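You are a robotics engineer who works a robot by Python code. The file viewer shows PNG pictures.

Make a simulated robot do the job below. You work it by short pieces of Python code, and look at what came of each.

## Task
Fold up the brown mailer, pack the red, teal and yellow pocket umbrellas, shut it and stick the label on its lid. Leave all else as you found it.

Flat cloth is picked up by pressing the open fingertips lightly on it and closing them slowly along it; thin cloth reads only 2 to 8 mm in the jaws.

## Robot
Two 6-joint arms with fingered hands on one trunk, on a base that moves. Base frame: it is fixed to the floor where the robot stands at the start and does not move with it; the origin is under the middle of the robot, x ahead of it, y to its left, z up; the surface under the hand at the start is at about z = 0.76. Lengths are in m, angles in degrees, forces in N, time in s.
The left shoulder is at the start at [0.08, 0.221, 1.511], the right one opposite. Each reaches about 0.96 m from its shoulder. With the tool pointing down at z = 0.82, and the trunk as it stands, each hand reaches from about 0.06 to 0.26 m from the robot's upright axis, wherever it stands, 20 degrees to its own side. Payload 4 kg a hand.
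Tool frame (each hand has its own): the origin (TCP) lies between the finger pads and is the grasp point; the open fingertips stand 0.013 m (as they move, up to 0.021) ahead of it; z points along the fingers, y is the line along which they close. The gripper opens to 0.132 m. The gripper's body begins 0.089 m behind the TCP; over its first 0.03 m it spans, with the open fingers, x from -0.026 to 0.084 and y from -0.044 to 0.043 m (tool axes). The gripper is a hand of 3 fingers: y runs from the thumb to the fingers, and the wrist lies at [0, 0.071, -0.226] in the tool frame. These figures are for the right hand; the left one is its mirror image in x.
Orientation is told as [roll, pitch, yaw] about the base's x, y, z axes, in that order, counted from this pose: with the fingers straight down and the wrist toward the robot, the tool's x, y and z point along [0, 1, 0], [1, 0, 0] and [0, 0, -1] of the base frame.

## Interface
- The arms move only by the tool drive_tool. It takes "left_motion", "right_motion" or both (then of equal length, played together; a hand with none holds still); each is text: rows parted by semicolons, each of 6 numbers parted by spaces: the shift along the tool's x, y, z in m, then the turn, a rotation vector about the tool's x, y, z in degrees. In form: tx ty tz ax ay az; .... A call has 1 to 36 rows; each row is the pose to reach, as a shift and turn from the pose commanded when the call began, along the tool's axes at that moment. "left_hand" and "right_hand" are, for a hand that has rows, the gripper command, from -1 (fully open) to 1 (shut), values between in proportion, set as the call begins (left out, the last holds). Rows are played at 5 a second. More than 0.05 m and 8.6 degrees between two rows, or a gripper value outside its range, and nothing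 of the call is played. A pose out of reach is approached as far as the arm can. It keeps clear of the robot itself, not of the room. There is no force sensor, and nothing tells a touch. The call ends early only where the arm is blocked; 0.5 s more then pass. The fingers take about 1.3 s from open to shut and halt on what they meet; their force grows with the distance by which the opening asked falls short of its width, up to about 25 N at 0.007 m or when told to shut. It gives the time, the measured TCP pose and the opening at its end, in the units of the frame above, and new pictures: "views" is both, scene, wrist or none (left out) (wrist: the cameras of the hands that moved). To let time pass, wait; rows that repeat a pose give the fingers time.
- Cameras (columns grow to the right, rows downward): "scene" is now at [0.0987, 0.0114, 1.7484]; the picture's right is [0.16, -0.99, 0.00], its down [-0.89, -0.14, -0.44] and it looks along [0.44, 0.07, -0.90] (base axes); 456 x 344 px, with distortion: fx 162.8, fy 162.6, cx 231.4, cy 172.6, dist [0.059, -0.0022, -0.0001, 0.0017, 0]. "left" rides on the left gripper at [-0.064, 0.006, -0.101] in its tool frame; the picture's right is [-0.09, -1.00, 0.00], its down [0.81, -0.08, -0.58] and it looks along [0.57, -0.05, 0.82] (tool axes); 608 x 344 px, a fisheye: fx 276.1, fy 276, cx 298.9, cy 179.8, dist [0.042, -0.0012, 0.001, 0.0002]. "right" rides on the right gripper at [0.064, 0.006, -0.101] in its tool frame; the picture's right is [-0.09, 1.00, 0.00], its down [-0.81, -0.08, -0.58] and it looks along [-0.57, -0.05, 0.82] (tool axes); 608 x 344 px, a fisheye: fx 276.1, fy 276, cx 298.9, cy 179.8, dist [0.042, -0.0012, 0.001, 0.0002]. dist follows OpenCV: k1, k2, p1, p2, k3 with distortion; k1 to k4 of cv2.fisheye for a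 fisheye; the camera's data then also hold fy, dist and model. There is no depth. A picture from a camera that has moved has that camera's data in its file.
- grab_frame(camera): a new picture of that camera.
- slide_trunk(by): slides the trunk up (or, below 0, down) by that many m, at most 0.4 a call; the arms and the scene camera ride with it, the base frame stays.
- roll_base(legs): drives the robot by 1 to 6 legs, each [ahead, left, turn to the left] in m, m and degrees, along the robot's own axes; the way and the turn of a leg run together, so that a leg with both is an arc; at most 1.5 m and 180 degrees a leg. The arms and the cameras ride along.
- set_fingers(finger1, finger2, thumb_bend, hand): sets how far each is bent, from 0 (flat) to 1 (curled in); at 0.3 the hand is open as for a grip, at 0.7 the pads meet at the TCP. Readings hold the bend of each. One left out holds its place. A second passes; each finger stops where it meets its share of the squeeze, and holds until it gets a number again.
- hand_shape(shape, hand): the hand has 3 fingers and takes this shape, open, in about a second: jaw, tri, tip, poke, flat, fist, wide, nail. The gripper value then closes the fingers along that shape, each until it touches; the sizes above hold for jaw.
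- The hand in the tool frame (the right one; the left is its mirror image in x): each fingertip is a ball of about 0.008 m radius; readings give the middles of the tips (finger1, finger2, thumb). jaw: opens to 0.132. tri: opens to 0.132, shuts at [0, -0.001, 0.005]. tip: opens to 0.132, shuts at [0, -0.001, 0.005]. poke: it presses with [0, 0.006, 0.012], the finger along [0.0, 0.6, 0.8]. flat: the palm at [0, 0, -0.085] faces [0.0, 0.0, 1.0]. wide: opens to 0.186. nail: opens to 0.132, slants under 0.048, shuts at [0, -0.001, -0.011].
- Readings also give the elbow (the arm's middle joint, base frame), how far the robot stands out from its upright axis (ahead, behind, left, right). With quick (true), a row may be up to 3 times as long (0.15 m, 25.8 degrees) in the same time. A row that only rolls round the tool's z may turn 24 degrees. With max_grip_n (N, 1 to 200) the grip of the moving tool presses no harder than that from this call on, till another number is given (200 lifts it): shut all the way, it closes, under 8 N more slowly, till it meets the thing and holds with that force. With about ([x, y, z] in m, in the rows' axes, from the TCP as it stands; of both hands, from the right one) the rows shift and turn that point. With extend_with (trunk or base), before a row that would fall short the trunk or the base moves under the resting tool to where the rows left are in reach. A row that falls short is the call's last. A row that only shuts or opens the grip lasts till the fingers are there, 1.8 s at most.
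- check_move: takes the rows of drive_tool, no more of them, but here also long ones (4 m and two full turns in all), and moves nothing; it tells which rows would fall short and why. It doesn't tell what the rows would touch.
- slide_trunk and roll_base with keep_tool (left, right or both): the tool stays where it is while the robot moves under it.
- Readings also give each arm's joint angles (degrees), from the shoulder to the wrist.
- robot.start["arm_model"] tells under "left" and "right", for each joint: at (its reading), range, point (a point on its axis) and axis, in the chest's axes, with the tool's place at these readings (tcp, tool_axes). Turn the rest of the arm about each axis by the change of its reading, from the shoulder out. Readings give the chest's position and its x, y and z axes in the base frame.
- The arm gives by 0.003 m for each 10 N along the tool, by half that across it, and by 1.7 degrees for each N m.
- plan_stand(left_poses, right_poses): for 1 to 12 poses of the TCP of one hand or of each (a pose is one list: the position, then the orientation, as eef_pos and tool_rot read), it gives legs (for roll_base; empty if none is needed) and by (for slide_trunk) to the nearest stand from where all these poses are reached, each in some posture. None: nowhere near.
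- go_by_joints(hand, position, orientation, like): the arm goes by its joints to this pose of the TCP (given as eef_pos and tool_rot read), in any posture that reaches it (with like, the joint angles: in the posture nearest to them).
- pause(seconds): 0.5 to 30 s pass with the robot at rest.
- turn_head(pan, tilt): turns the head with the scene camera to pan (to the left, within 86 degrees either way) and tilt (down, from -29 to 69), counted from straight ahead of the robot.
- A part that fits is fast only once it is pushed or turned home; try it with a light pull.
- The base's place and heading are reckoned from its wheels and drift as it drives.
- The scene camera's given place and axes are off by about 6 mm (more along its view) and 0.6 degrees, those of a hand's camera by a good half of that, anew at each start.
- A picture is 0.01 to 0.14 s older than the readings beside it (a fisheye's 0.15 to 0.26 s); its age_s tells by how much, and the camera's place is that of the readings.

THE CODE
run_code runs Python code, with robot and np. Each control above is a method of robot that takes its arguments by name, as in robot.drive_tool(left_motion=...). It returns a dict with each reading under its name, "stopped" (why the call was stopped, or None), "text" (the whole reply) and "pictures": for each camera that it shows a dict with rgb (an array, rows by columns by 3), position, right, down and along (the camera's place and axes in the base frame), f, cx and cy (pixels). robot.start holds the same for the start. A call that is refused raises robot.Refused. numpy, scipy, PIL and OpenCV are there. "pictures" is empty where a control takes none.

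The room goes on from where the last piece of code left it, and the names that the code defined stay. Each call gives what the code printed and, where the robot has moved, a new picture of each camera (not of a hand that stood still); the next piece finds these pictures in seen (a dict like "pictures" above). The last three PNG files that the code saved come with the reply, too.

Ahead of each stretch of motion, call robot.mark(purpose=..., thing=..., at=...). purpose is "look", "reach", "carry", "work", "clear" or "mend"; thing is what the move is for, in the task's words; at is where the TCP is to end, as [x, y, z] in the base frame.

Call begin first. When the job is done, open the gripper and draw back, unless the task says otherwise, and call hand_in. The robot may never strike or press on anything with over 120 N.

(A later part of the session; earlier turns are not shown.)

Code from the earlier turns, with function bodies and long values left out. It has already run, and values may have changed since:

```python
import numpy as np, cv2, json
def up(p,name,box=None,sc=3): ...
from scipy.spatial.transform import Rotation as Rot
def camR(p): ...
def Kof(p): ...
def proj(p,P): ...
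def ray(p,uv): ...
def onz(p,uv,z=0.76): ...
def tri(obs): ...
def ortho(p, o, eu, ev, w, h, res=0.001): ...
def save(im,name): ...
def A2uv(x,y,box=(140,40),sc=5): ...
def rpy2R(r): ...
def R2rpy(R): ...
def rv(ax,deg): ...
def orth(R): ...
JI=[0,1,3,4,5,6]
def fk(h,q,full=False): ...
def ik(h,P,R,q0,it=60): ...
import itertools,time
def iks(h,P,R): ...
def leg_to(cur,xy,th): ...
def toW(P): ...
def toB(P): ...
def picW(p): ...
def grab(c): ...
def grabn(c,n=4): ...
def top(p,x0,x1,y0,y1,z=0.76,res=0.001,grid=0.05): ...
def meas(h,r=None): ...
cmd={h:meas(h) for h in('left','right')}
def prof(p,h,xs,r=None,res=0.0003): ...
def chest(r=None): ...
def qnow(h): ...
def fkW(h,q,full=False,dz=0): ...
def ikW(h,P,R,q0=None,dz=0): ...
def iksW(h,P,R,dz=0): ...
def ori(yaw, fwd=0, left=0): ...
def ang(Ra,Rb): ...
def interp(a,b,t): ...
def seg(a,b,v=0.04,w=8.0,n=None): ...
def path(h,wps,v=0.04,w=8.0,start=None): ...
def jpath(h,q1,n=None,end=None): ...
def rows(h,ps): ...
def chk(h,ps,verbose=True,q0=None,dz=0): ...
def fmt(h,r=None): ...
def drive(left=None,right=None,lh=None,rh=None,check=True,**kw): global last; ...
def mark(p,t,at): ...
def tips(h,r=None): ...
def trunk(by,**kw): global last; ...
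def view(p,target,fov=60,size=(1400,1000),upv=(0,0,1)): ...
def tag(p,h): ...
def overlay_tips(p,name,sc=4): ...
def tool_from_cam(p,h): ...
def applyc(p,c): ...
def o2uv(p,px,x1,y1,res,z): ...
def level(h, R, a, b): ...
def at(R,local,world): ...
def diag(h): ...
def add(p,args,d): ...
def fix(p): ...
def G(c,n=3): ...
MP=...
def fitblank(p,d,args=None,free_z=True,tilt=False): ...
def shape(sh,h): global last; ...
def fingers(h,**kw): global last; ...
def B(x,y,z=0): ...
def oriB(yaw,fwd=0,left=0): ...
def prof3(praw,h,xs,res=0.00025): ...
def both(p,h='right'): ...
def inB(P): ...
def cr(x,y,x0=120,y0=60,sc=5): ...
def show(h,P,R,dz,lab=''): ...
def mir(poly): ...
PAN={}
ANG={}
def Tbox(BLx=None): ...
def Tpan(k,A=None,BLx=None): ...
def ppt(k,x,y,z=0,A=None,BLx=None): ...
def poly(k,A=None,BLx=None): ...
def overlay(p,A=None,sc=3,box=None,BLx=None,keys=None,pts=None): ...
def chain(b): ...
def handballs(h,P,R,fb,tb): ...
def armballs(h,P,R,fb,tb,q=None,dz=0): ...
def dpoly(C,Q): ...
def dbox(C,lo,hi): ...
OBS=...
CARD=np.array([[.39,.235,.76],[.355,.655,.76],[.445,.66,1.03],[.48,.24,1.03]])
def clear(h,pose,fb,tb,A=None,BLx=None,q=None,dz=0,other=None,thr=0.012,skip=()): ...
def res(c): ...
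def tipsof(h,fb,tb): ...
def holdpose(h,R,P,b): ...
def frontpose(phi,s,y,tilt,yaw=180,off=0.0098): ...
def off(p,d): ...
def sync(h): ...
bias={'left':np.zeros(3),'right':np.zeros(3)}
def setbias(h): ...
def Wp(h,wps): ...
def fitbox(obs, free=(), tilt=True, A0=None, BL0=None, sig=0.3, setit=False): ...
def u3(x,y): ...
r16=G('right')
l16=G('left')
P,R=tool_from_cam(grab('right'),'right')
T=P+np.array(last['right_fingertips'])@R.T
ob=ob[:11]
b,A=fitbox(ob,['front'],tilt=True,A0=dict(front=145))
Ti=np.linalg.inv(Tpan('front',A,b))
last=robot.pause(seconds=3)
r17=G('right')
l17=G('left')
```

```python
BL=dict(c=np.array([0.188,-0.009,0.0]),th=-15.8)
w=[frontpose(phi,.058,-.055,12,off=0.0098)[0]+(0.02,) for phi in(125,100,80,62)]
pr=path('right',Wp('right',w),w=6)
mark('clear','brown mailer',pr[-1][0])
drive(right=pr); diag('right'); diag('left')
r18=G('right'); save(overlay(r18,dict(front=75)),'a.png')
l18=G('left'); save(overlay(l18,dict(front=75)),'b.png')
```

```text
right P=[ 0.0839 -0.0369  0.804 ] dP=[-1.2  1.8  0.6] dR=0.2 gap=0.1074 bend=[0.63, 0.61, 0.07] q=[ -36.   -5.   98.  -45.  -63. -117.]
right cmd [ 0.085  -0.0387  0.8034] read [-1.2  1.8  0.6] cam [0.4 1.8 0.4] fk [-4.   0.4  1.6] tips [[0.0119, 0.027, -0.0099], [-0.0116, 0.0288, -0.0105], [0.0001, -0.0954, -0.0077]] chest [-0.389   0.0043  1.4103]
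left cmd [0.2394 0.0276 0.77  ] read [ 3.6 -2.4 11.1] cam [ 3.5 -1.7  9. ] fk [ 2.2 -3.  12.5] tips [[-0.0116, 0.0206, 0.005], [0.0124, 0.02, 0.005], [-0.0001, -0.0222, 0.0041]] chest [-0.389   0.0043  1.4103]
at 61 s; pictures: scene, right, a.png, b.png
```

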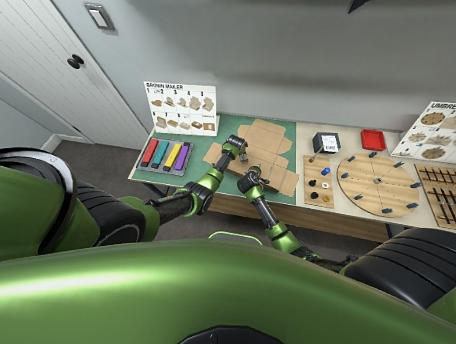

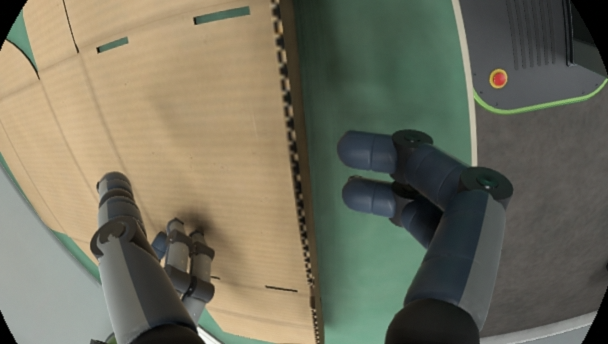

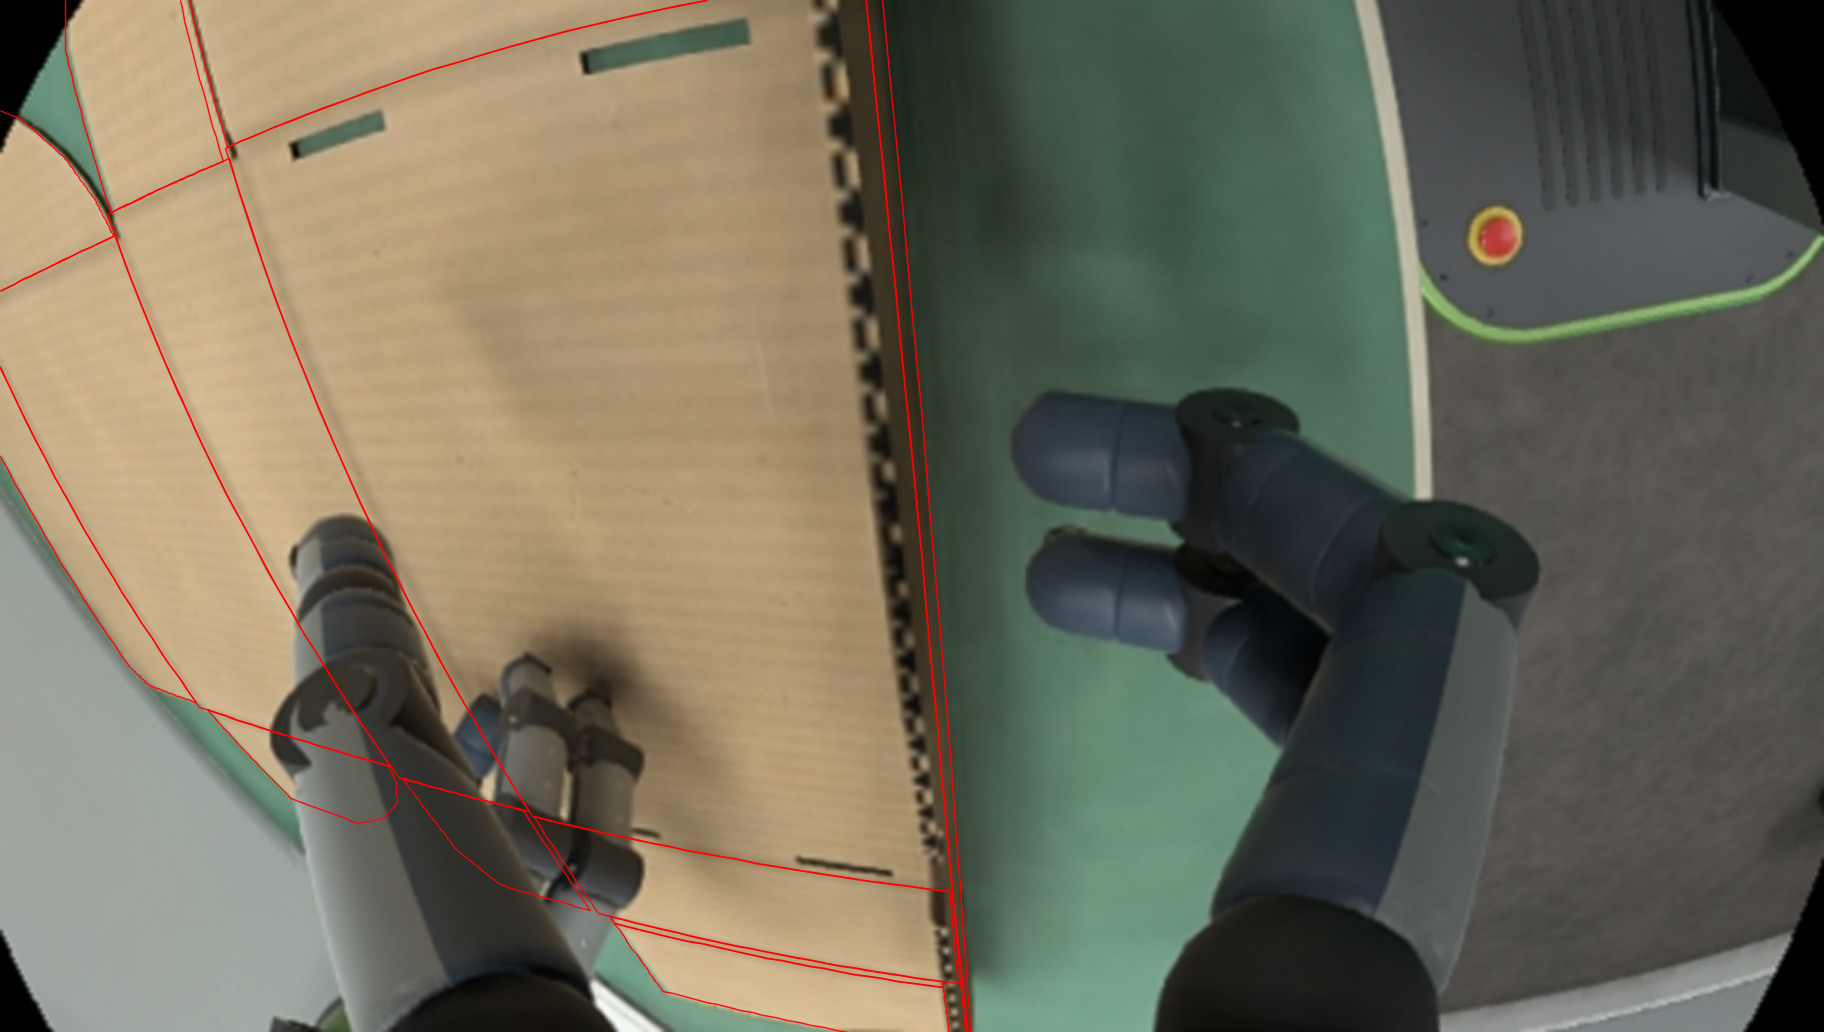

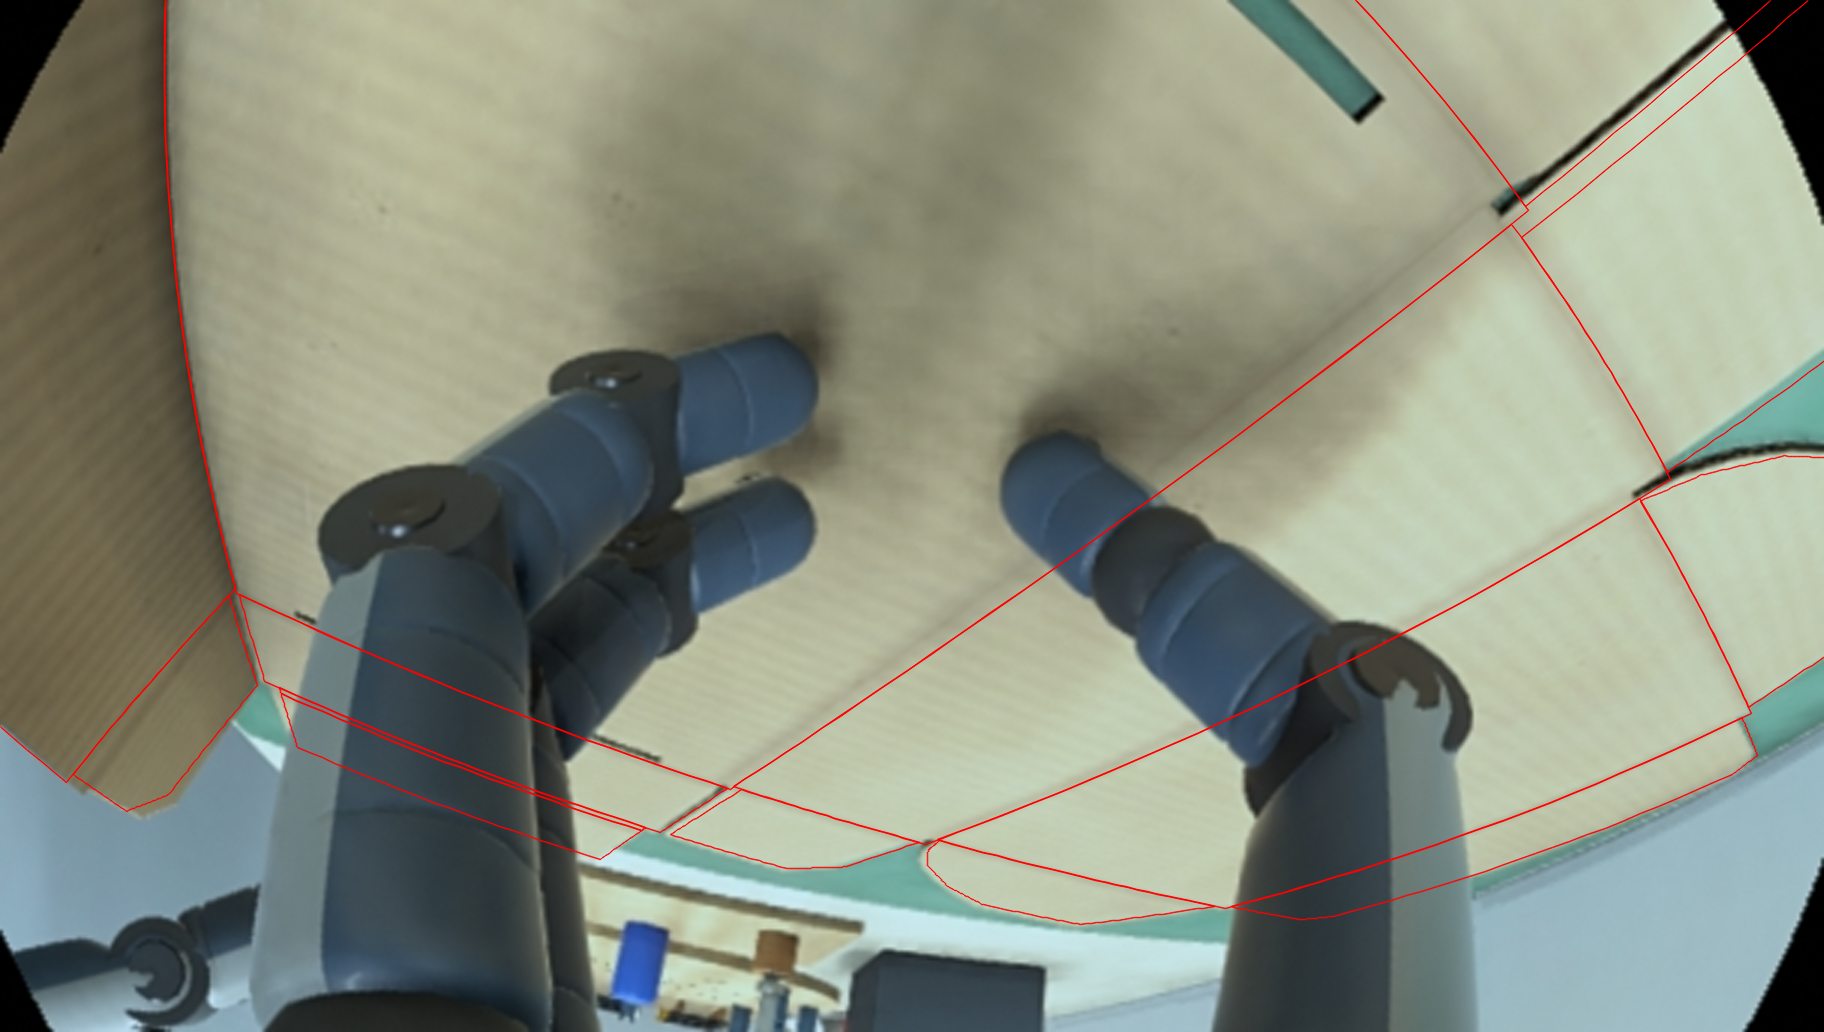

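```python
from scipy.optimize import minimize
RT0=np.array([[0,0.766,0.643],[1,0,0],[0,0.643,-0.766]]); RT0=orth(RT0)
def Rz(a): c,s_=np.cos(a),np.sin(a); return np.array([[c,-s_,0],[s_,c,0],[0,0,1.]])
def Ry(a): c,s_=np.cos(a),np.sin(a); return np.array([[c,0,s_],[0,1.,0],[-s_,0,c]])
def ika(h,P,R,ch):
    c,Rc=ch; P=Rc.T@(P-c); R=Rc.T@R; sg=1 if h=='left' else -1
    S=np.array([0.076,0.22 if sg>0 else -0.222,0]); w=P+R@[0,.071,-.226]-S
    az=np.arctan2(w[1],w[0]); r=np.hypot(w[0],w[1]); D=np.hypot(r,w[2]); L1=np.hypot(.039,.375); L2=np.hypot(.037,.342); a1=np.arctan2(.039,.375); a2=np.arctan2(-.037,.342)
    ce=(D*D-L1*L1-L2*L2)/(2*L1*L2); over=max(0,D-0.70); e=np.arccos(np.clip(ce,-1,1))
    t1=np.arctan2(r,-w[2])-np.arctan2(L2*np.sin(e),L1+L2*np.cos(e)); q2=t1-a1; q4=e+a1-a2
    Rf=Rz(az)@Ry(-(q2+q4)); M=Rf.T@R@RT0.T
    b=np.arccos(np.clip(M[2,2],-1,1)); a=np.arctan2(M[1,2],M[0,2]); g=np.arctan2(M[2,1],-M[2,0])
    E=S+Rz(az)@Ry(-q2)@[.039,0,-.375]; F=E+Rf@[-.038,0,-.11]
    return np.degrees([sg*az,q2,q4,sg*a,-b,sg*g]),over,c+Rc@E,c+Rc@F,c+Rc@(w+S)
for h in('left','right'): print(ika(h,*meas(h),chest())[0].round(),qnow(h)[JI])
_hb={}
def hbl(h,fb,tb):
    k=(h,fb,tb)
    if k not in _hb: n,C,r=handballs(h,np.zeros(3),np.eye(3),fb,tb); _hb[k]=(np.array(n+['fore']*7+['elbow']*2),C,np.r_[r,[.042]*7,[.06,.065]])
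    return _hb[k]
def ab(h,pose,fb,tb,ch=None):
    n,C,r=hbl(h,fb,tb); q,over,E,F,Wr=ika(h,pose[0],pose[1],ch or chest())
    return n,np.r_[pose[0]+C@pose[1].T,Wr+(F-Wr)*np.linspace(.15,1,7)[:,None],[(E+F)/2,E]],r,q,over
def prep(A=None,BLx=None,keys=None):
    out=[]
    for k,Q in [(k,poly(k,A,BLx)) for k in(keys or PAN)]+[('card',CARD)]:
        nrm=np.cross(Q[1]-Q[0],Q[2]-Q[1]); nrm/=np.linalg.norm(nrm); E=np.roll(Q,-1,0)-Q
        out.append((k,Q,nrm,E,np.cross(nrm,E),(E*E).sum(1)))
    return out
def dists(C,r,pp,other=None):
    D={}
    for k,Q,nrm,E,N,EE in pp:
        V=C[:,None]-Q[None]; ins=((V*N).sum(2)>=0).all(1); t=np.clip((V*E).sum(2)/EE,0,1)
        D[k]=np.where(ins,np.abs(V[:,0]@nrm),np.sqrt(((V-t[...,None]*E)**2).sum(2)).min(1))-r
    for k,(lo,hi) in OBS.items(): D[k]=dbox(C,lo,hi)-r
    if other is not None: D['arm']=(np.linalg.norm(C[:,None]-other[1][None],axis=2)-other[2][None]).min(1)-r
    return D
def rep(h,pose,fb,tb,A=None,BLx=None,other=None,thr=0.01,skip=(),ch=None):
    n,C,r,q,over=ab(h,pose,fb,tb,ch); D=dists(C,r,prep(A,BLx),other); o={}
    for k,d in D.items():
        if k in skip: continue
        for nm in set(n[d<(0.03 if k=='arm' else thr)]): o[k+':'+nm]=round(d[n==nm].min()*1000)
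    return ' '.join('%s=%d'%kv for kv in sorted(o.items()))+' q=%s%s'%(q.round().astype(int).tolist(),' OVER %.3f'%over if over>0 else '')
def opt(h,local,point,Rg,fb,tb,A=None,BLx=None,other=None,free=(),Rp=None,wg=1.0,wp=1.0,marg=0.012,ch=None,extra=None):
    # best orientation with the tool point `local` at `point`; parts named in free may touch the panels
    pp=prep(A,BLx); ch=ch or chest(); n=hbl(h,fb,tb)[0]; fm=np.isin(n,list(free))
    def cost(v):
        R=Rot.from_rotvec(v).as_matrix()@Rg; _,C,r,q,over=ab(h,at(R,local,point),fb,tb,ch); c=wg*(v@v)
        if Rp is not None: c+=wp*np.radians(ang(R,Rp))**2
        for k,d in dists(C,r,pp,other).items():
            m=np.where(fm,0.0,marg) if (k in PAN or k=='table') else (0.035 if k=='arm' else 0.025)
            c+=3000*(np.maximum(0,m-d)**2).sum()
        c+=0.004*(max(0,abs(q[4])-106)**2+max(0,abs(q[5])-158)**2+max(0,abs(q[3])-140)**2+max(0,22-abs(q[4]))**2+max(0,abs(q[0])-65)**2+max(0,q[2]-135)**2)+4000*over**2
        return c+(extra(R) if extra else 0)
    o=minimize(cost,np.zeros(3) if Rp is None else Rot.from_matrix(Rp@Rg.T).as_rotvec()*0.5,method='Powell',options=dict(xtol=0.01,ftol=0.005,maxfev=350))
    return at(Rot.from_rotvec(o.x).as_matrix()@Rg,local,point)
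OBS['table']=([-.008,-1.5,.725],[.6,.68,.7605])
ob=[(r18,'base',MP['sBRr'],u3(292,151)),(r18,'base',MP['sBRf'],u3(383,120)),(r18,'base',MP['slitBR'],u3(235,157)),(r18,'base',MP['sFRr'],u3(584,63)),(r18,'base',MP['sFRf'],u3(748,30)),(r18,'base',MP['sFLr'],u3(796,859)),(r18,'base',MP['sFLf'],u3(891,873)),(r18,'front',(-.162,-.0095),u3(935,862))]
b,A=fitbox(ob,['front'],tilt=False,A0=dict(front=80)); BL=dict(c=np.r_[b['c'][:2],0],th=b['th']); ANG['front']=A['front']
t0=time.time(); print(rep('right',cmd['right'],'nailF',0.05,other=ab('left',cmd['left'],0.62,0.62)),time.time()-t0)
```

```text
[ -17.   22.   62.   -6.  -44. -143.] [ -17.5   21.6   62.2   -6.3  -44.6 -142.9]
[ -36.   -5.   97.  -45.  -63. -117.] [ -36.2   -5.2   97.6  -44.7  -63.  -116.8]
c [ 0.1851 -0.0078  0.0002] th -15.7 tilt [-0.1  0.2] {'front': 79.7} res [0.4 0.4 0.3 0.1 0.5 0.5 0.5 0.8]
 q=[-36, -5, 97, -45, -63, -117] 0.016135692596435547
at 61 s; pictures: none, as the robot has not moved
```

```python
BF=dict(c=np.array([0.036,0.02,0.]),th=0.)
def tiltedB(b,deg,xe=-0.008):
    R=rv([0,-1,0],deg); p=np.array([xe,0,-0.0025]); c=np.r_[b['c'][:2],0]; return dict(c=p+R@(c-p),th=b['th'],R=R)
def BB(b,x,y,z=0): return (Tbox(b)@[x,y,z,1])[:3]
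def pinchfront(b,s_=0.048,y=-0.03,A=None,tilt=10):
    return at(rv([0,0,1],b['th'])@ori(180,tilt),[0,0,0.005],ppt('front',-.086-s_,y,-0.001,A,b))
for b_ in(BL,BF,tiltedB(BF,11)): print(rep('right',pinchfront(b_),0.68,0.68,BLx=b_))
def THt(b): c=chain(b)[3]; return np.array([0,-c[0],c[1]-0.001])
def FMt(b): c=chain(b)[3]; return np.array([0,c[0],c[1]])
HR=holdpose('right',ori(150,14,15),BB(BF,0.005,-0.035,0.003),0.6); othR=ab('right',HR,0.6,0.6)
print('holdA',rep('right',HR,0.6,0.6,dict(front=80,back=95),BF))
Rp=None; planA=[]
for phi,yaw,fw,tl in[(12,-100,0,45),(30,-105,5,45),(50,-120,10,45),(70,-135,10,45),(95,-150,15,42)]:
    A=dict(front=80,back=phi); pt=ppt('dL',.246,.168,-0.0105,A,BF)
    p=opt('left',THt(0.58),pt,ori(yaw,fw,-tl),0.2,0.58,A,BF,othR,free=('tht',),Rp=Rp,wp=0.3); Rp=p[1]; planA.append(p)
    print(phi,p[0].round(3),p[1][:,2].round(2),rep('left',p,0.2,0.58,A,BF,othR))
HR2=holdpose('right',ori(160,5,20),BB(BF,0.025,-0.245,0.003),0.45); othR2=ab('right',HR2,0.45,0.45)
print('holdB',rep('right',HR2,0.45,0.45,dict(front=80,back=140),BF))
for phi,yaw,fw,tl in[(45,-115,10,60),(70,-135,10,60),(95,-150,15,55),(120,-160,30,50),(140,-165,40,45)]:
    A=dict(front=80,back=phi); pt=ppt('dL',.256,.15,-0.0105,A,BF)
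    p=opt('left',THt(0.58),pt,ori(yaw,fw,-tl),0.2,0.58,A,BF,othR2,free=('tht',),Rp=Rp,wp=0.1); Rp=p[1]
    print(phi,p[0].round(3),p[1][:,2].round(2),rep('left',p,0.2,0.58,A,BF,othR2))
```

```text
front:f1t=4 front:f2t=4 front:tht=2 q=[-38, -1, 96, -43, -67, -118]
front:f1t=4 front:f2t=4 front:tht=2 q=[-55, -20, 113, -44, -66, -116]
front:f1t=4 front:f2t=4 front:tht=2 q=[-57, -21, 112, -45, -66, -113]
holdA base:f1t=-5 base:f2t=2 base:thm=7 base:tht=-6 table:f1t=-3 table:f2t=4 table:thm=9 table:tht=-4 q=[-31, -9, 98, -27, -61, -103]
12 [0.273 0.178 0.811] [ 0.18 -0.88 -0.43] dL:thm=7 dL:tht=3 table:thm=10 q=[12, 32, 40, 29, -62, -115] OVER 0.000
30 [0.257 0.18  0.859] [-0.03 -0.9  -0.44] dL:thm=8 dL:tht=3 q=[12, 34, 44, 28, -75, -123]
50 [0.218 0.18  0.901] [-0.05 -0.85 -0.53] dL:thm=9 dL:tht=3 q=[12, 22, 73, 27, -82, -128]
70 [0.166 0.179 0.926] [ 0.   -0.77 -0.63] dL:tht=3 q=[12, 10, 97, 25, -81, -136]
95 [0.094 0.178 0.932] [ 0.17 -0.69 -0.71] dL:tht=3 q=[13, -8, 117, 26, -69, -147]
holdB iR:f1t=-5 iR:f2t=4 iR:tht=-6 oR:f2t=4 sR:f2t=3 table:f1t=-3 table:f2t=5 table:tht=-4 q=[12, -13, 101, 14, -49, -169]
45 [0.234 0.165 0.898] [-0.01 -0.93 -0.37] dL:tht=3 q=[13, 24, 65, 37, -76, -132]
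70 [0.168 0.164 0.936] [ 0.05 -0.89 -0.45] dL:tht=3 q=[15, 8, 94, 38, -76, -137]
95 [0.092 0.163 0.942] [ 0.18 -0.82 -0.54] dL:tht=3 q=[17, -9, 114, 40, -66, -151]
120 [0.02  0.158 0.917] [ 0.4  -0.64 -0.65] dL:tht=3 q=[12, -30, 126, 33, -42, -158]
140 [-0.027  0.16   0.872] [ 0.56 -0.65 -0.51] dL:tht=2 q=[25, -39, 113, 95, -38, 128]
at 61 s; pictures: none, as the robot has not moved
```

```python
setbias('right')
mark('reach','brown mailer',pinchfront(BL)[0])
shape('jaw','right')
pf=pinchfront(BL)
pr=path('right',Wp('right',[pf+(0.012,)]),w=6)
waitL=off(planA[0],[-0.01,0.065,0.045])
pl=path('left',[off(cmd['left'],[0,0.005,0.04])+(0.02,),waitL],v=0.03,w=7)
for i,p in enumerate(pl): print(rep('left',p,0.58,0.58,other=ab('right',pr[min(i,len(pr)-1)],0.5,0.5)))
drive(pl,pr,lh=0.4,rh=0.5)
diag('right')
r19=G('right'); save(overlay(r19,sc=2),'a.png')
```

```text
bias right [0.4 1.8 0.4]
right P=[ 0.0836 -0.0369  0.8036] dP=[-1.4  1.8  0.2] dR=0.2 gap=0.1316 bend=[0.3, 0.3, 0.29] q=[ -36.   -5.   98.  -45.  -63. -117.] [[0.0124, 0.0735, 0.0057], [-0.0123, 0.0745, 0.0051], [-0.0001, -0.076, 0.0046]]
base:f1t=7 base:tht=6 table:f1t=9 table:tht=8 q=[-17, 21, 63, -6, -46, -144]
arm:fore=29 q=[-17, 21, 66, -6, -48, -144]
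arm:fore=22 q=[-17, 20, 69, -5, -51, -145]
 q=[-14, 20, 70, -2, -53, -143]
 q=[-10, 21, 69, 2, -55, -141]
 q=[-7, 21, 69, 5, -57, -139]
 q=[-4, 22, 68, 8, -60, -137]
 q=[-1, 22, 67, 11, -62, -135]
 q=[2, 23, 65, 14, -64, -132]
 q=[5, 24, 64, 16, -66, -130]
 q=[8, 25, 62, 19, -67, -127]
 q=[11, 26, 59, 21, -69, -125]
 q=[14, 27, 57, 24, -71, -122]
 q=[16, 29, 54, 26, -72, -119]
 q=[19, 30, 51, 28, -73, -116]
left P=[0.262  0.2438 0.8566] dP=[-1.2  0.3  0.5] dR=0.4 gap=0.0400 bend=[0.58, 0.58, 0.58] q=[  19.   29.   53.   29.  -74. -116.]
right P=[ 0.081  -0.0119  0.8127] dP=[-2.9  0.4 -1.4] dR=0.2 gap=0.0329 bend=[0.6, 0.6, 0.6] q=[ -39.   -3.   97.  -43.  -68. -117.]
right cmd [ 0.0839 -0.0123  0.8141] read [-2.9  0.4 -1.4] cam [-0.2  1.4  2.4] fk [-5.  -0.1  0.4] tips [[0.0123, 0.0246, 0.0052], [-0.0122, 0.0237, 0.0053], [0.0006, -0.0254, 0.0043]] chest [-0.3875  0.0054  1.4089]
at 66 s; pictures: scene, right, left, a.png
```

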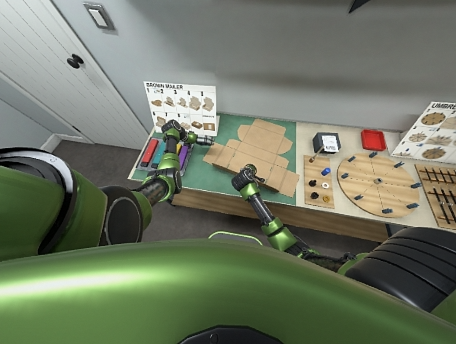

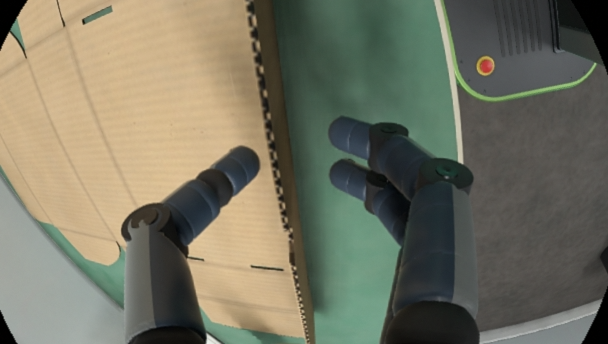

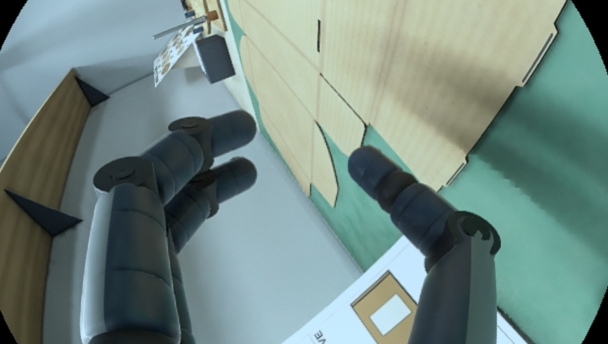

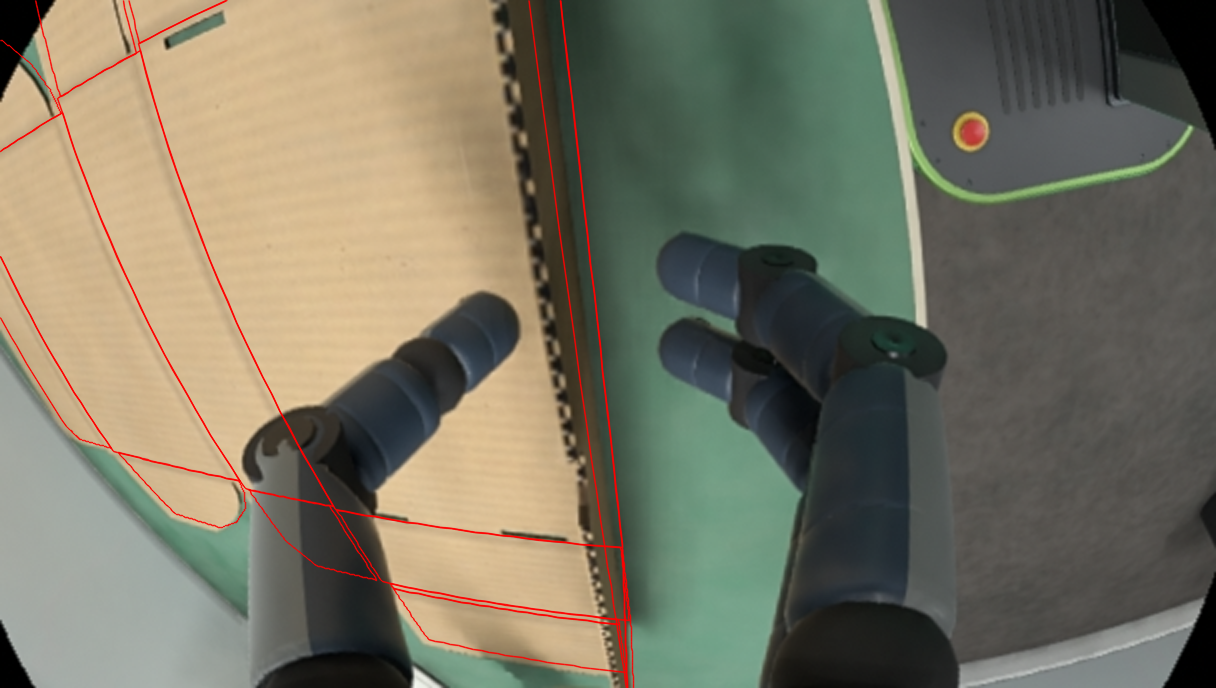

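```python
BL['c']=BL['c']+rv([0,0,1],BL['th'])@[0.003,0,0]
setbias('right')
pf=pinchfront(BL)
drive(right=Wp('right',[pf,pf]),rh=1.0)
pe=off(pinchfront(BF),[0,0,0.001])
pr=path('right',Wp('right',[off(pf,[0,0,0.002]),pe]),v=0.015,w=2)
mark('carry','brown mailer',pr[-1][0])
drive(right=pr); diag('right')
r20=G('right'); l20=G('left'); sc=G('scene')
save(overlay(r20,sc=2,BLx=BF),'a.png'); save(overlay(sc,sc=6,box=(170,100,330,230),BLx=BF),'b.png')
```

```text
bias right [-0.2  1.4  2.4]
right P=[ 0.0853 -0.0131  0.8115] dP=[-2.  -0.3 -0.6] dR=0.2 gap=0.0083 bend=[0.66, 0.68, 0.68] q=[ -38.   -2.   96.  -43.  -67. -117.]
right P=[-0.0606 -0.0127  0.8119] dP=[-0.4 -1.3 -1.2] dR=0.3 gap=0.0009 bend=[0.71, 0.71, 0.73] q=[ -56.  -21.  114.  -44.  -66. -115.]
right cmd [-0.0602 -0.0114  0.8131] read [-0.4 -1.3 -1.2] cam [ 0.9 -0.9  1.4] fk [-3.1 -1.5  0. ] tips [[0.0125, 0.0068, 0.0042], [-0.0116, 0.0059, 0.0053], [0.0005, -0.0077, 0.0026]] chest [-0.388   0.0051  1.4093]
at 70 s; pictures: scene, right, a.png, b.png
```

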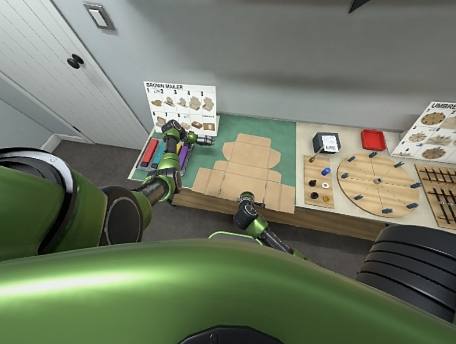

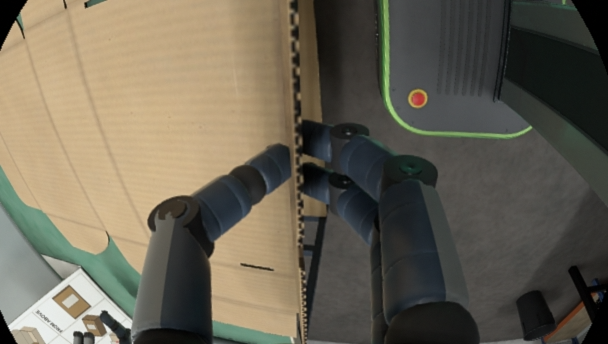

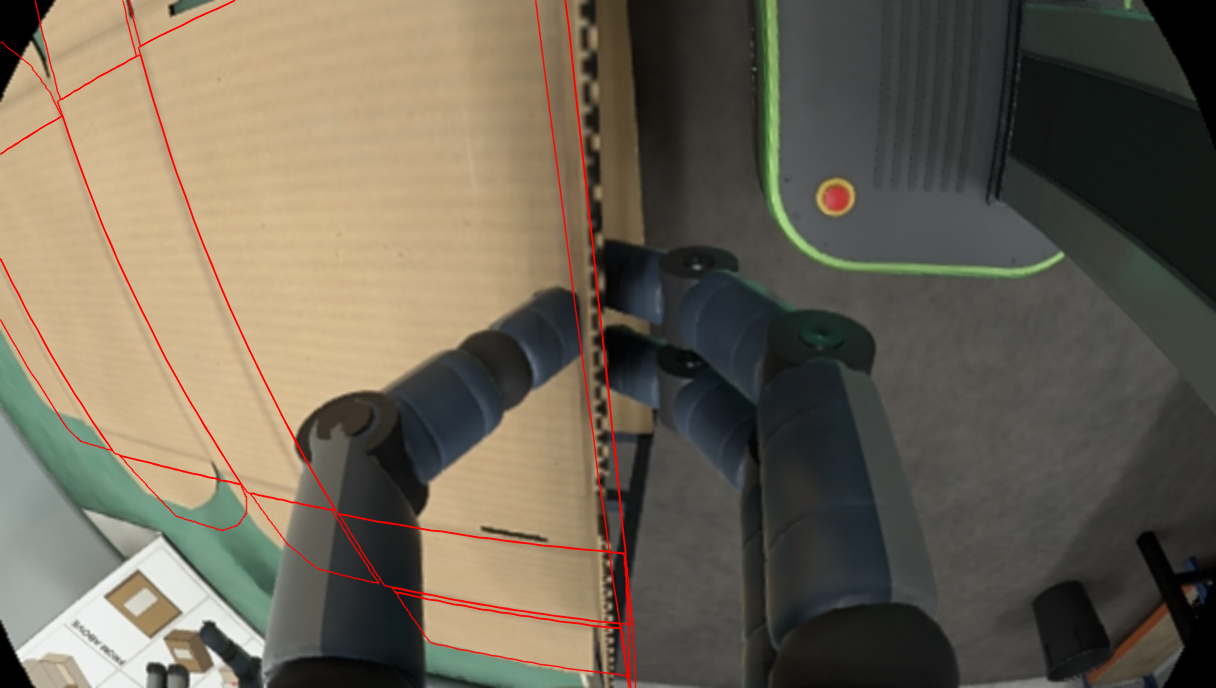

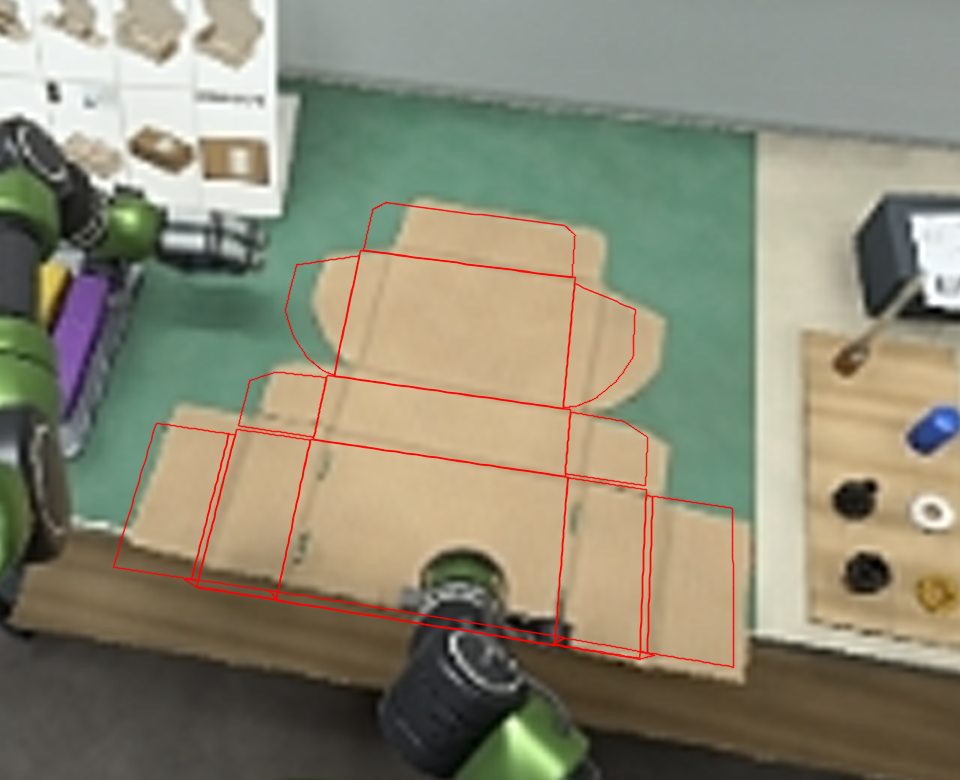

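```python
def u2(x,y): return ((x+.5)/2-.5,(y+.5)/2-.5)
def u6(x,y,x0=170,y0=100): return cr(x,y,x0,y0,6)
ob=[(r20,'base',MP['sFLr'],u2(482,528)),(r20,'base',MP['sFLf'],u2(547,540)),(r20,'base',MP['sBRr'],u2(171,9)),(r20,'base',MP['dR0'],u2(48,76)),(r20,'base',MP['dL0'],u2(213,463)),(r20,'base',MP['slitBR'],u2(131,17)),
    (sc,'base',MP['iLr'],u6(175,405)),(sc,'base',MP['iLf'],u6(129,543)),(sc,'base',MP['iRr'],u6(750,523)),(sc,'base',MP['iRf'],u6(744,683))]
b,A=fitbox(ob,[],tilt=False,BL0=BF); BL=dict(c=np.r_[b['c'][:2],0],th=b['th'])
print(B(-.085,.19).round(3),B(-.085,-.19).round(3))
save(overlay(l20,sc=2),'a.png')
```

```text
c [0.0404 0.0107 0.0032] th -3.9 tilt [0.1 0.1] {} res [0.6 1.2 0.5 0.2 1.  0.4 0.5 1.3 0.5 1.4]
[-0.032  0.206  0.762] [-0.057 -0.173  0.762]
at 70 s; pictures: a.png
```

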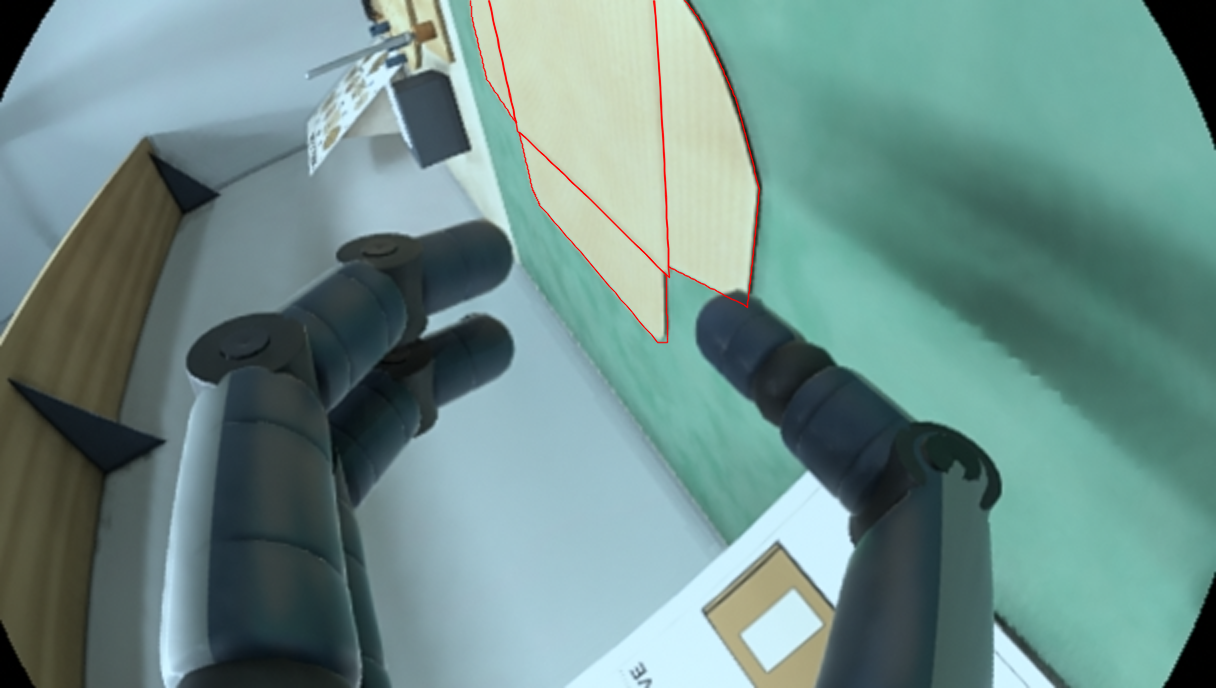

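```python
setbias('left')
mark('reach','brown mailer',planA[0][0])
fingers('left',finger1=0.2,finger2=0.2)
BF=dict(c=np.array([0.036,0.014,0.]),th=-1.0); BT=tiltedB(BF,12)
ypinch=inB(cmd['right'][0]+bias['right'])[1]; print(ypinch)
p=pinchfront(BT,0.048,ypinch,dict(front=86),tilt=16); p=(p[0],rv([0,0,1],3.5)@p[1])
print((p[0]-cmd['right'][0]-bias['right']).round(4),rep('right',p,0.7,0.7,dict(front=86),BT))
pr=path('right',Wp('right',[p]),v=0.004,w=1.5)
RL0=planA[0][1]
pt=ppt('dL',.25,.21,-0.022,dict(front=86),BT); print(pt)
pl=path('left',Wp('left',[at(RL0,THt(0.58),pt)]),v=0.012)
print(rep('left',pl[-1],0.2,0.58,dict(front=86),BT))
mark('work','brown mailer',pr[-1][0])
drive(pl,pr); diag('right'); diag('left')
l21=G('left'); save(overlay(l21,dict(front=86),sc=2,BLx=BT),'a.png')
```

```text
bias left [-1.3 -1.2 -1. ]
left P=[0.2619 0.2436 0.8566] dP=[-1.3  0.1  0.5] dR=0.3 gap=0.0884 bend=[0.3, 0.31, 0.58] q=[  19.   29.   53.   29.  -74. -116.] [[-0.0119, 0.0747, 0.003], [0.0117, 0.0728, 0.0041], [-0.0004, -0.0286, 0.0041]] None
-0.027465075339794965
[-0.0052 -0.0019 -0.0112] front:f1t=0 front:f2t=2 front:tht=-1 q=[-59, -23, 112, -52, -63, -108]
[0.28717734 0.21960491 0.80280624]
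 q=[15, 34, 40, 29, -65, -117]
left P=[0.2814 0.2112 0.8299] dP=[ 0.4 -0.1  0.6] dR=0.5 gap=0.0996 bend=[0.19, 0.2, 0.58] q=[  15.   33.   41.   30.  -66. -117.]
right P=[-0.0678 -0.0132  0.8047] dP=[-2.4  0.1  2.8] dR=0.3 gap=0.0017 bend=[0.71, 0.71, 0.73] q=[ -60.  -24.  112.  -53.  -63. -106.]
right cmd [-0.0654 -0.0133  0.8019] read [-2.4  0.1  2.8] cam [-0.4  1.9  3.4] fk [-5.   0.3  1.2] tips [[0.0125, 0.0068, 0.0042], [-0.0117, 0.005, 0.0034], [0.0, -0.0073, 0.003]] chest [-0.3884  0.0051  1.4093]
left cmd [0.281  0.2113 0.8293] read [ 0.4 -0.1  0.6] cam [ 0.4 -0.8 -1.7] fk [-2.8 -0.9  0.9] tips [[-0.0121, 0.0845, 0.0], [0.0122, 0.0844, 0.0001], [-0.0004, -0.0286, 0.0041]] chest [-0.3884  0.0051  1.4093]
at 73 s; pictures: scene, right, left, a.png
```

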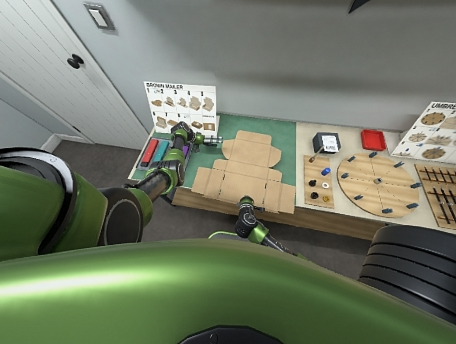

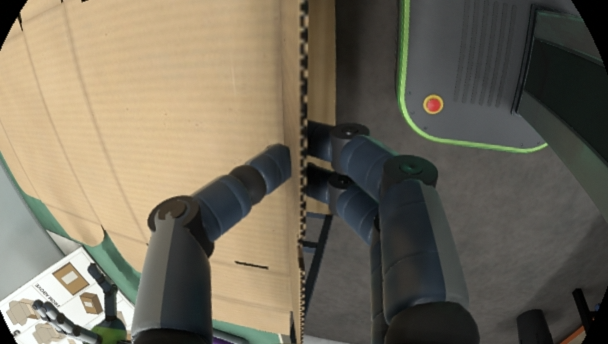

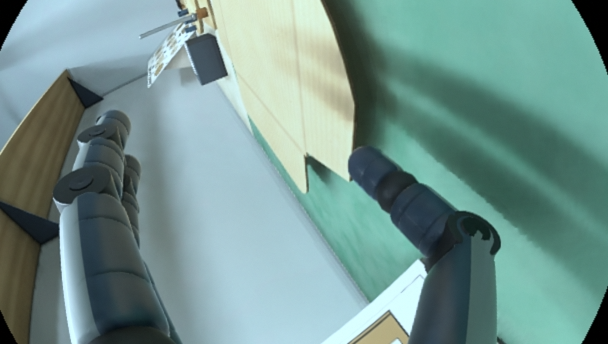

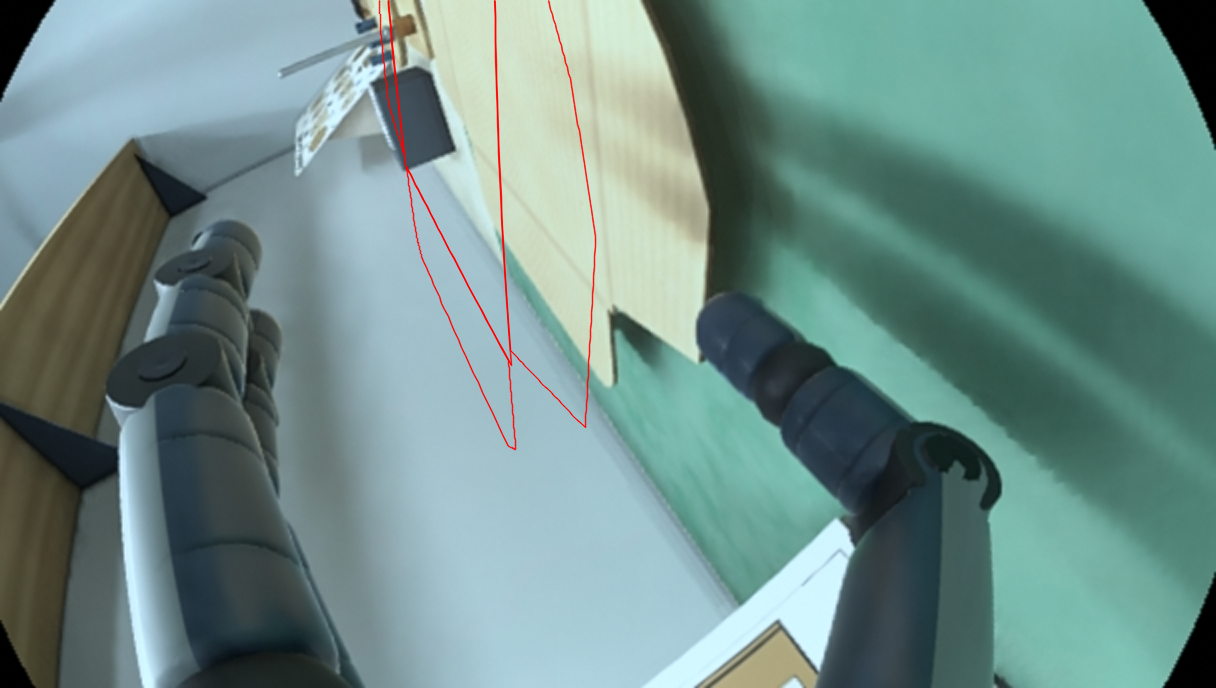

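```python
r21=G('right'); up(r21,'a.png',(0,0,330,344),3)
ob=[(l21,'dL',MP['dLf'],u2(710,208)),(l21,'dL',MP['dLr'],u2(700,362)),(l21,'lid',MP['tL'],u2(611,309)),
    (r21,'base',MP['sFLr'],(235,263)),(r21,'base',MP['sFLf'],(267,268)),(r21,'lid',MP['dL0'],(101,228))]
b,A=fitbox(ob,['back'],tilt=True,BL0=BF,A0=dict(front=86))
print(ppt('dL',*MP['dLf'],0,A,b).round(3),ppt('dL',*MP['dLr'],0,A,b).round(3),tips('left').round(3))
```

```text
c [0.0366 0.0105 0.0153] th -2.8 tilt [-2.1 -7.3] {'back': -6.9} res [0.8 1.2 1.2 0.4 1.9 1.7]
[0.281 0.187 0.784] [0.343 0.183 0.785] [[0.249 0.172 0.898]
 [0.273 0.173 0.906]
 [0.289 0.221 0.804]]
at 73 s; pictures: a.png
```

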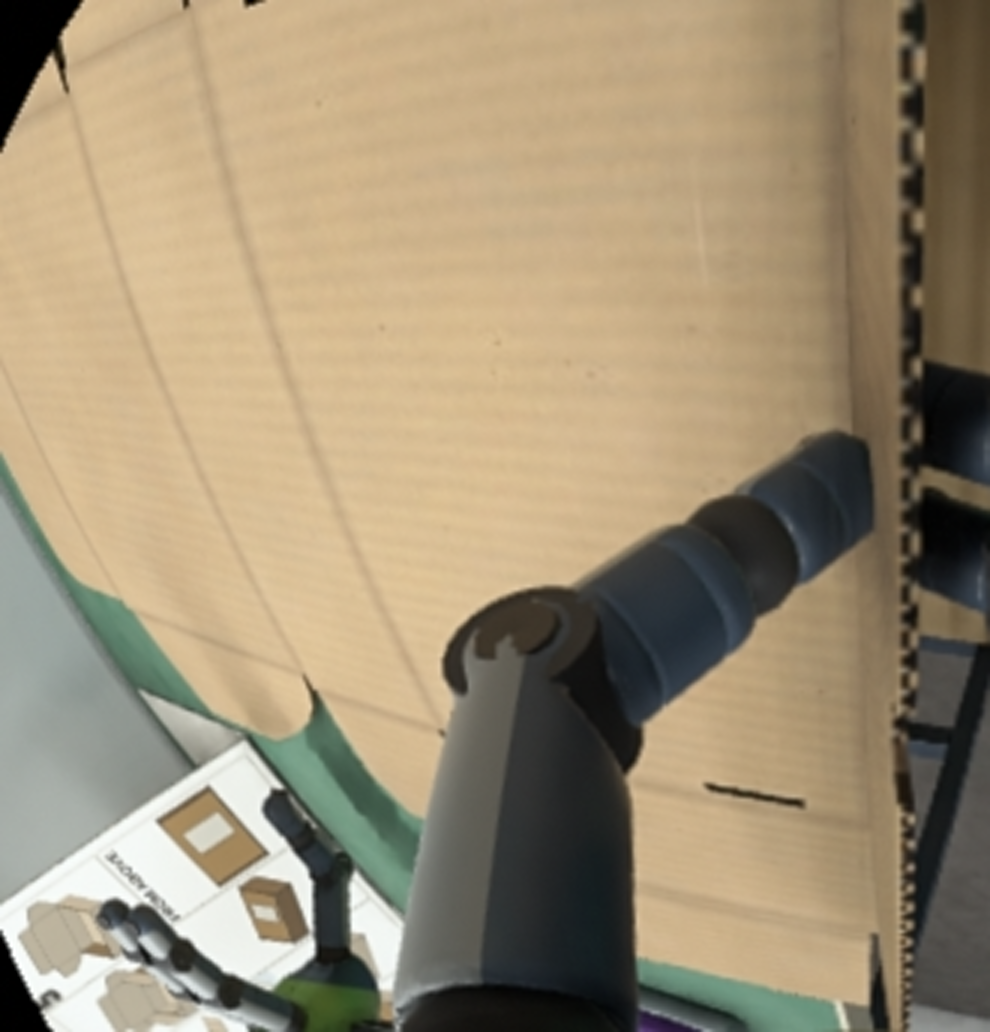

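```python
c0=cmd['right']; p=(c0[0]+[-0.005,0,-0.009],rv([0,-1,0],3)@c0[1])
pr=path('right',[p],v=0.004,w=1.5)
pl=path('left',Wp('left',[at(RL0,THt(0.58),[0.284,0.212,0.786])]),v=0.008)
print(rep('left',pl[-1],0.2,0.58,dict(front=86,back=-7),BT))
mark('work','brown mailer',pr[-1][0])
drive(pl,pr); diag('right'); diag('left')
l22=G('left'); save(overlay(l22,dict(front=86,back=-7),sc=2,BLx=BT),'a.png')
```

```text
q=[14, 35, 35, 30, -62, -118] OVER 0.006
left P=[0.2779 0.2029 0.8135] dP=[ 0.  -0.8  1. ] dR=0.4 gap=0.0996 bend=[0.19, 0.2, 0.58] q=[  14.   34.   37.   30.  -62. -118.]
right P=[-0.0729 -0.013   0.794 ] dP=[-2.5  0.2  1.1] dR=0.5 gap=0.0014 bend=[0.7, 0.71, 0.74] q=[ -64.  -25.  109.  -58.  -64. -100.]
right cmd [-0.0704 -0.0133  0.7929] read [-2.5  0.2  1.1] cam [-0.3 -0.3  3. ] fk [-4.8 -1.3  1.2] tips [[0.0116, 0.0073, 0.0054], [-0.0117, 0.005, 0.0034], [0.0, -0.0073, 0.003]] chest [-0.3881  0.0051  1.4093]
left cmd [0.2779 0.2037 0.8125] read [ 0.  -0.8  1. ] cam [-1.1 -1.3 -1. ] fk [-3.3 -1.5  1.1] tips [[-0.0121, 0.0845, 0.0], [0.0122, 0.0844, 0.0001], [-0.0004, -0.0286, 0.0041]] chest [-0.3881  0.0051  1.4093]
at 74 s; pictures: scene, right, left, a.png
```

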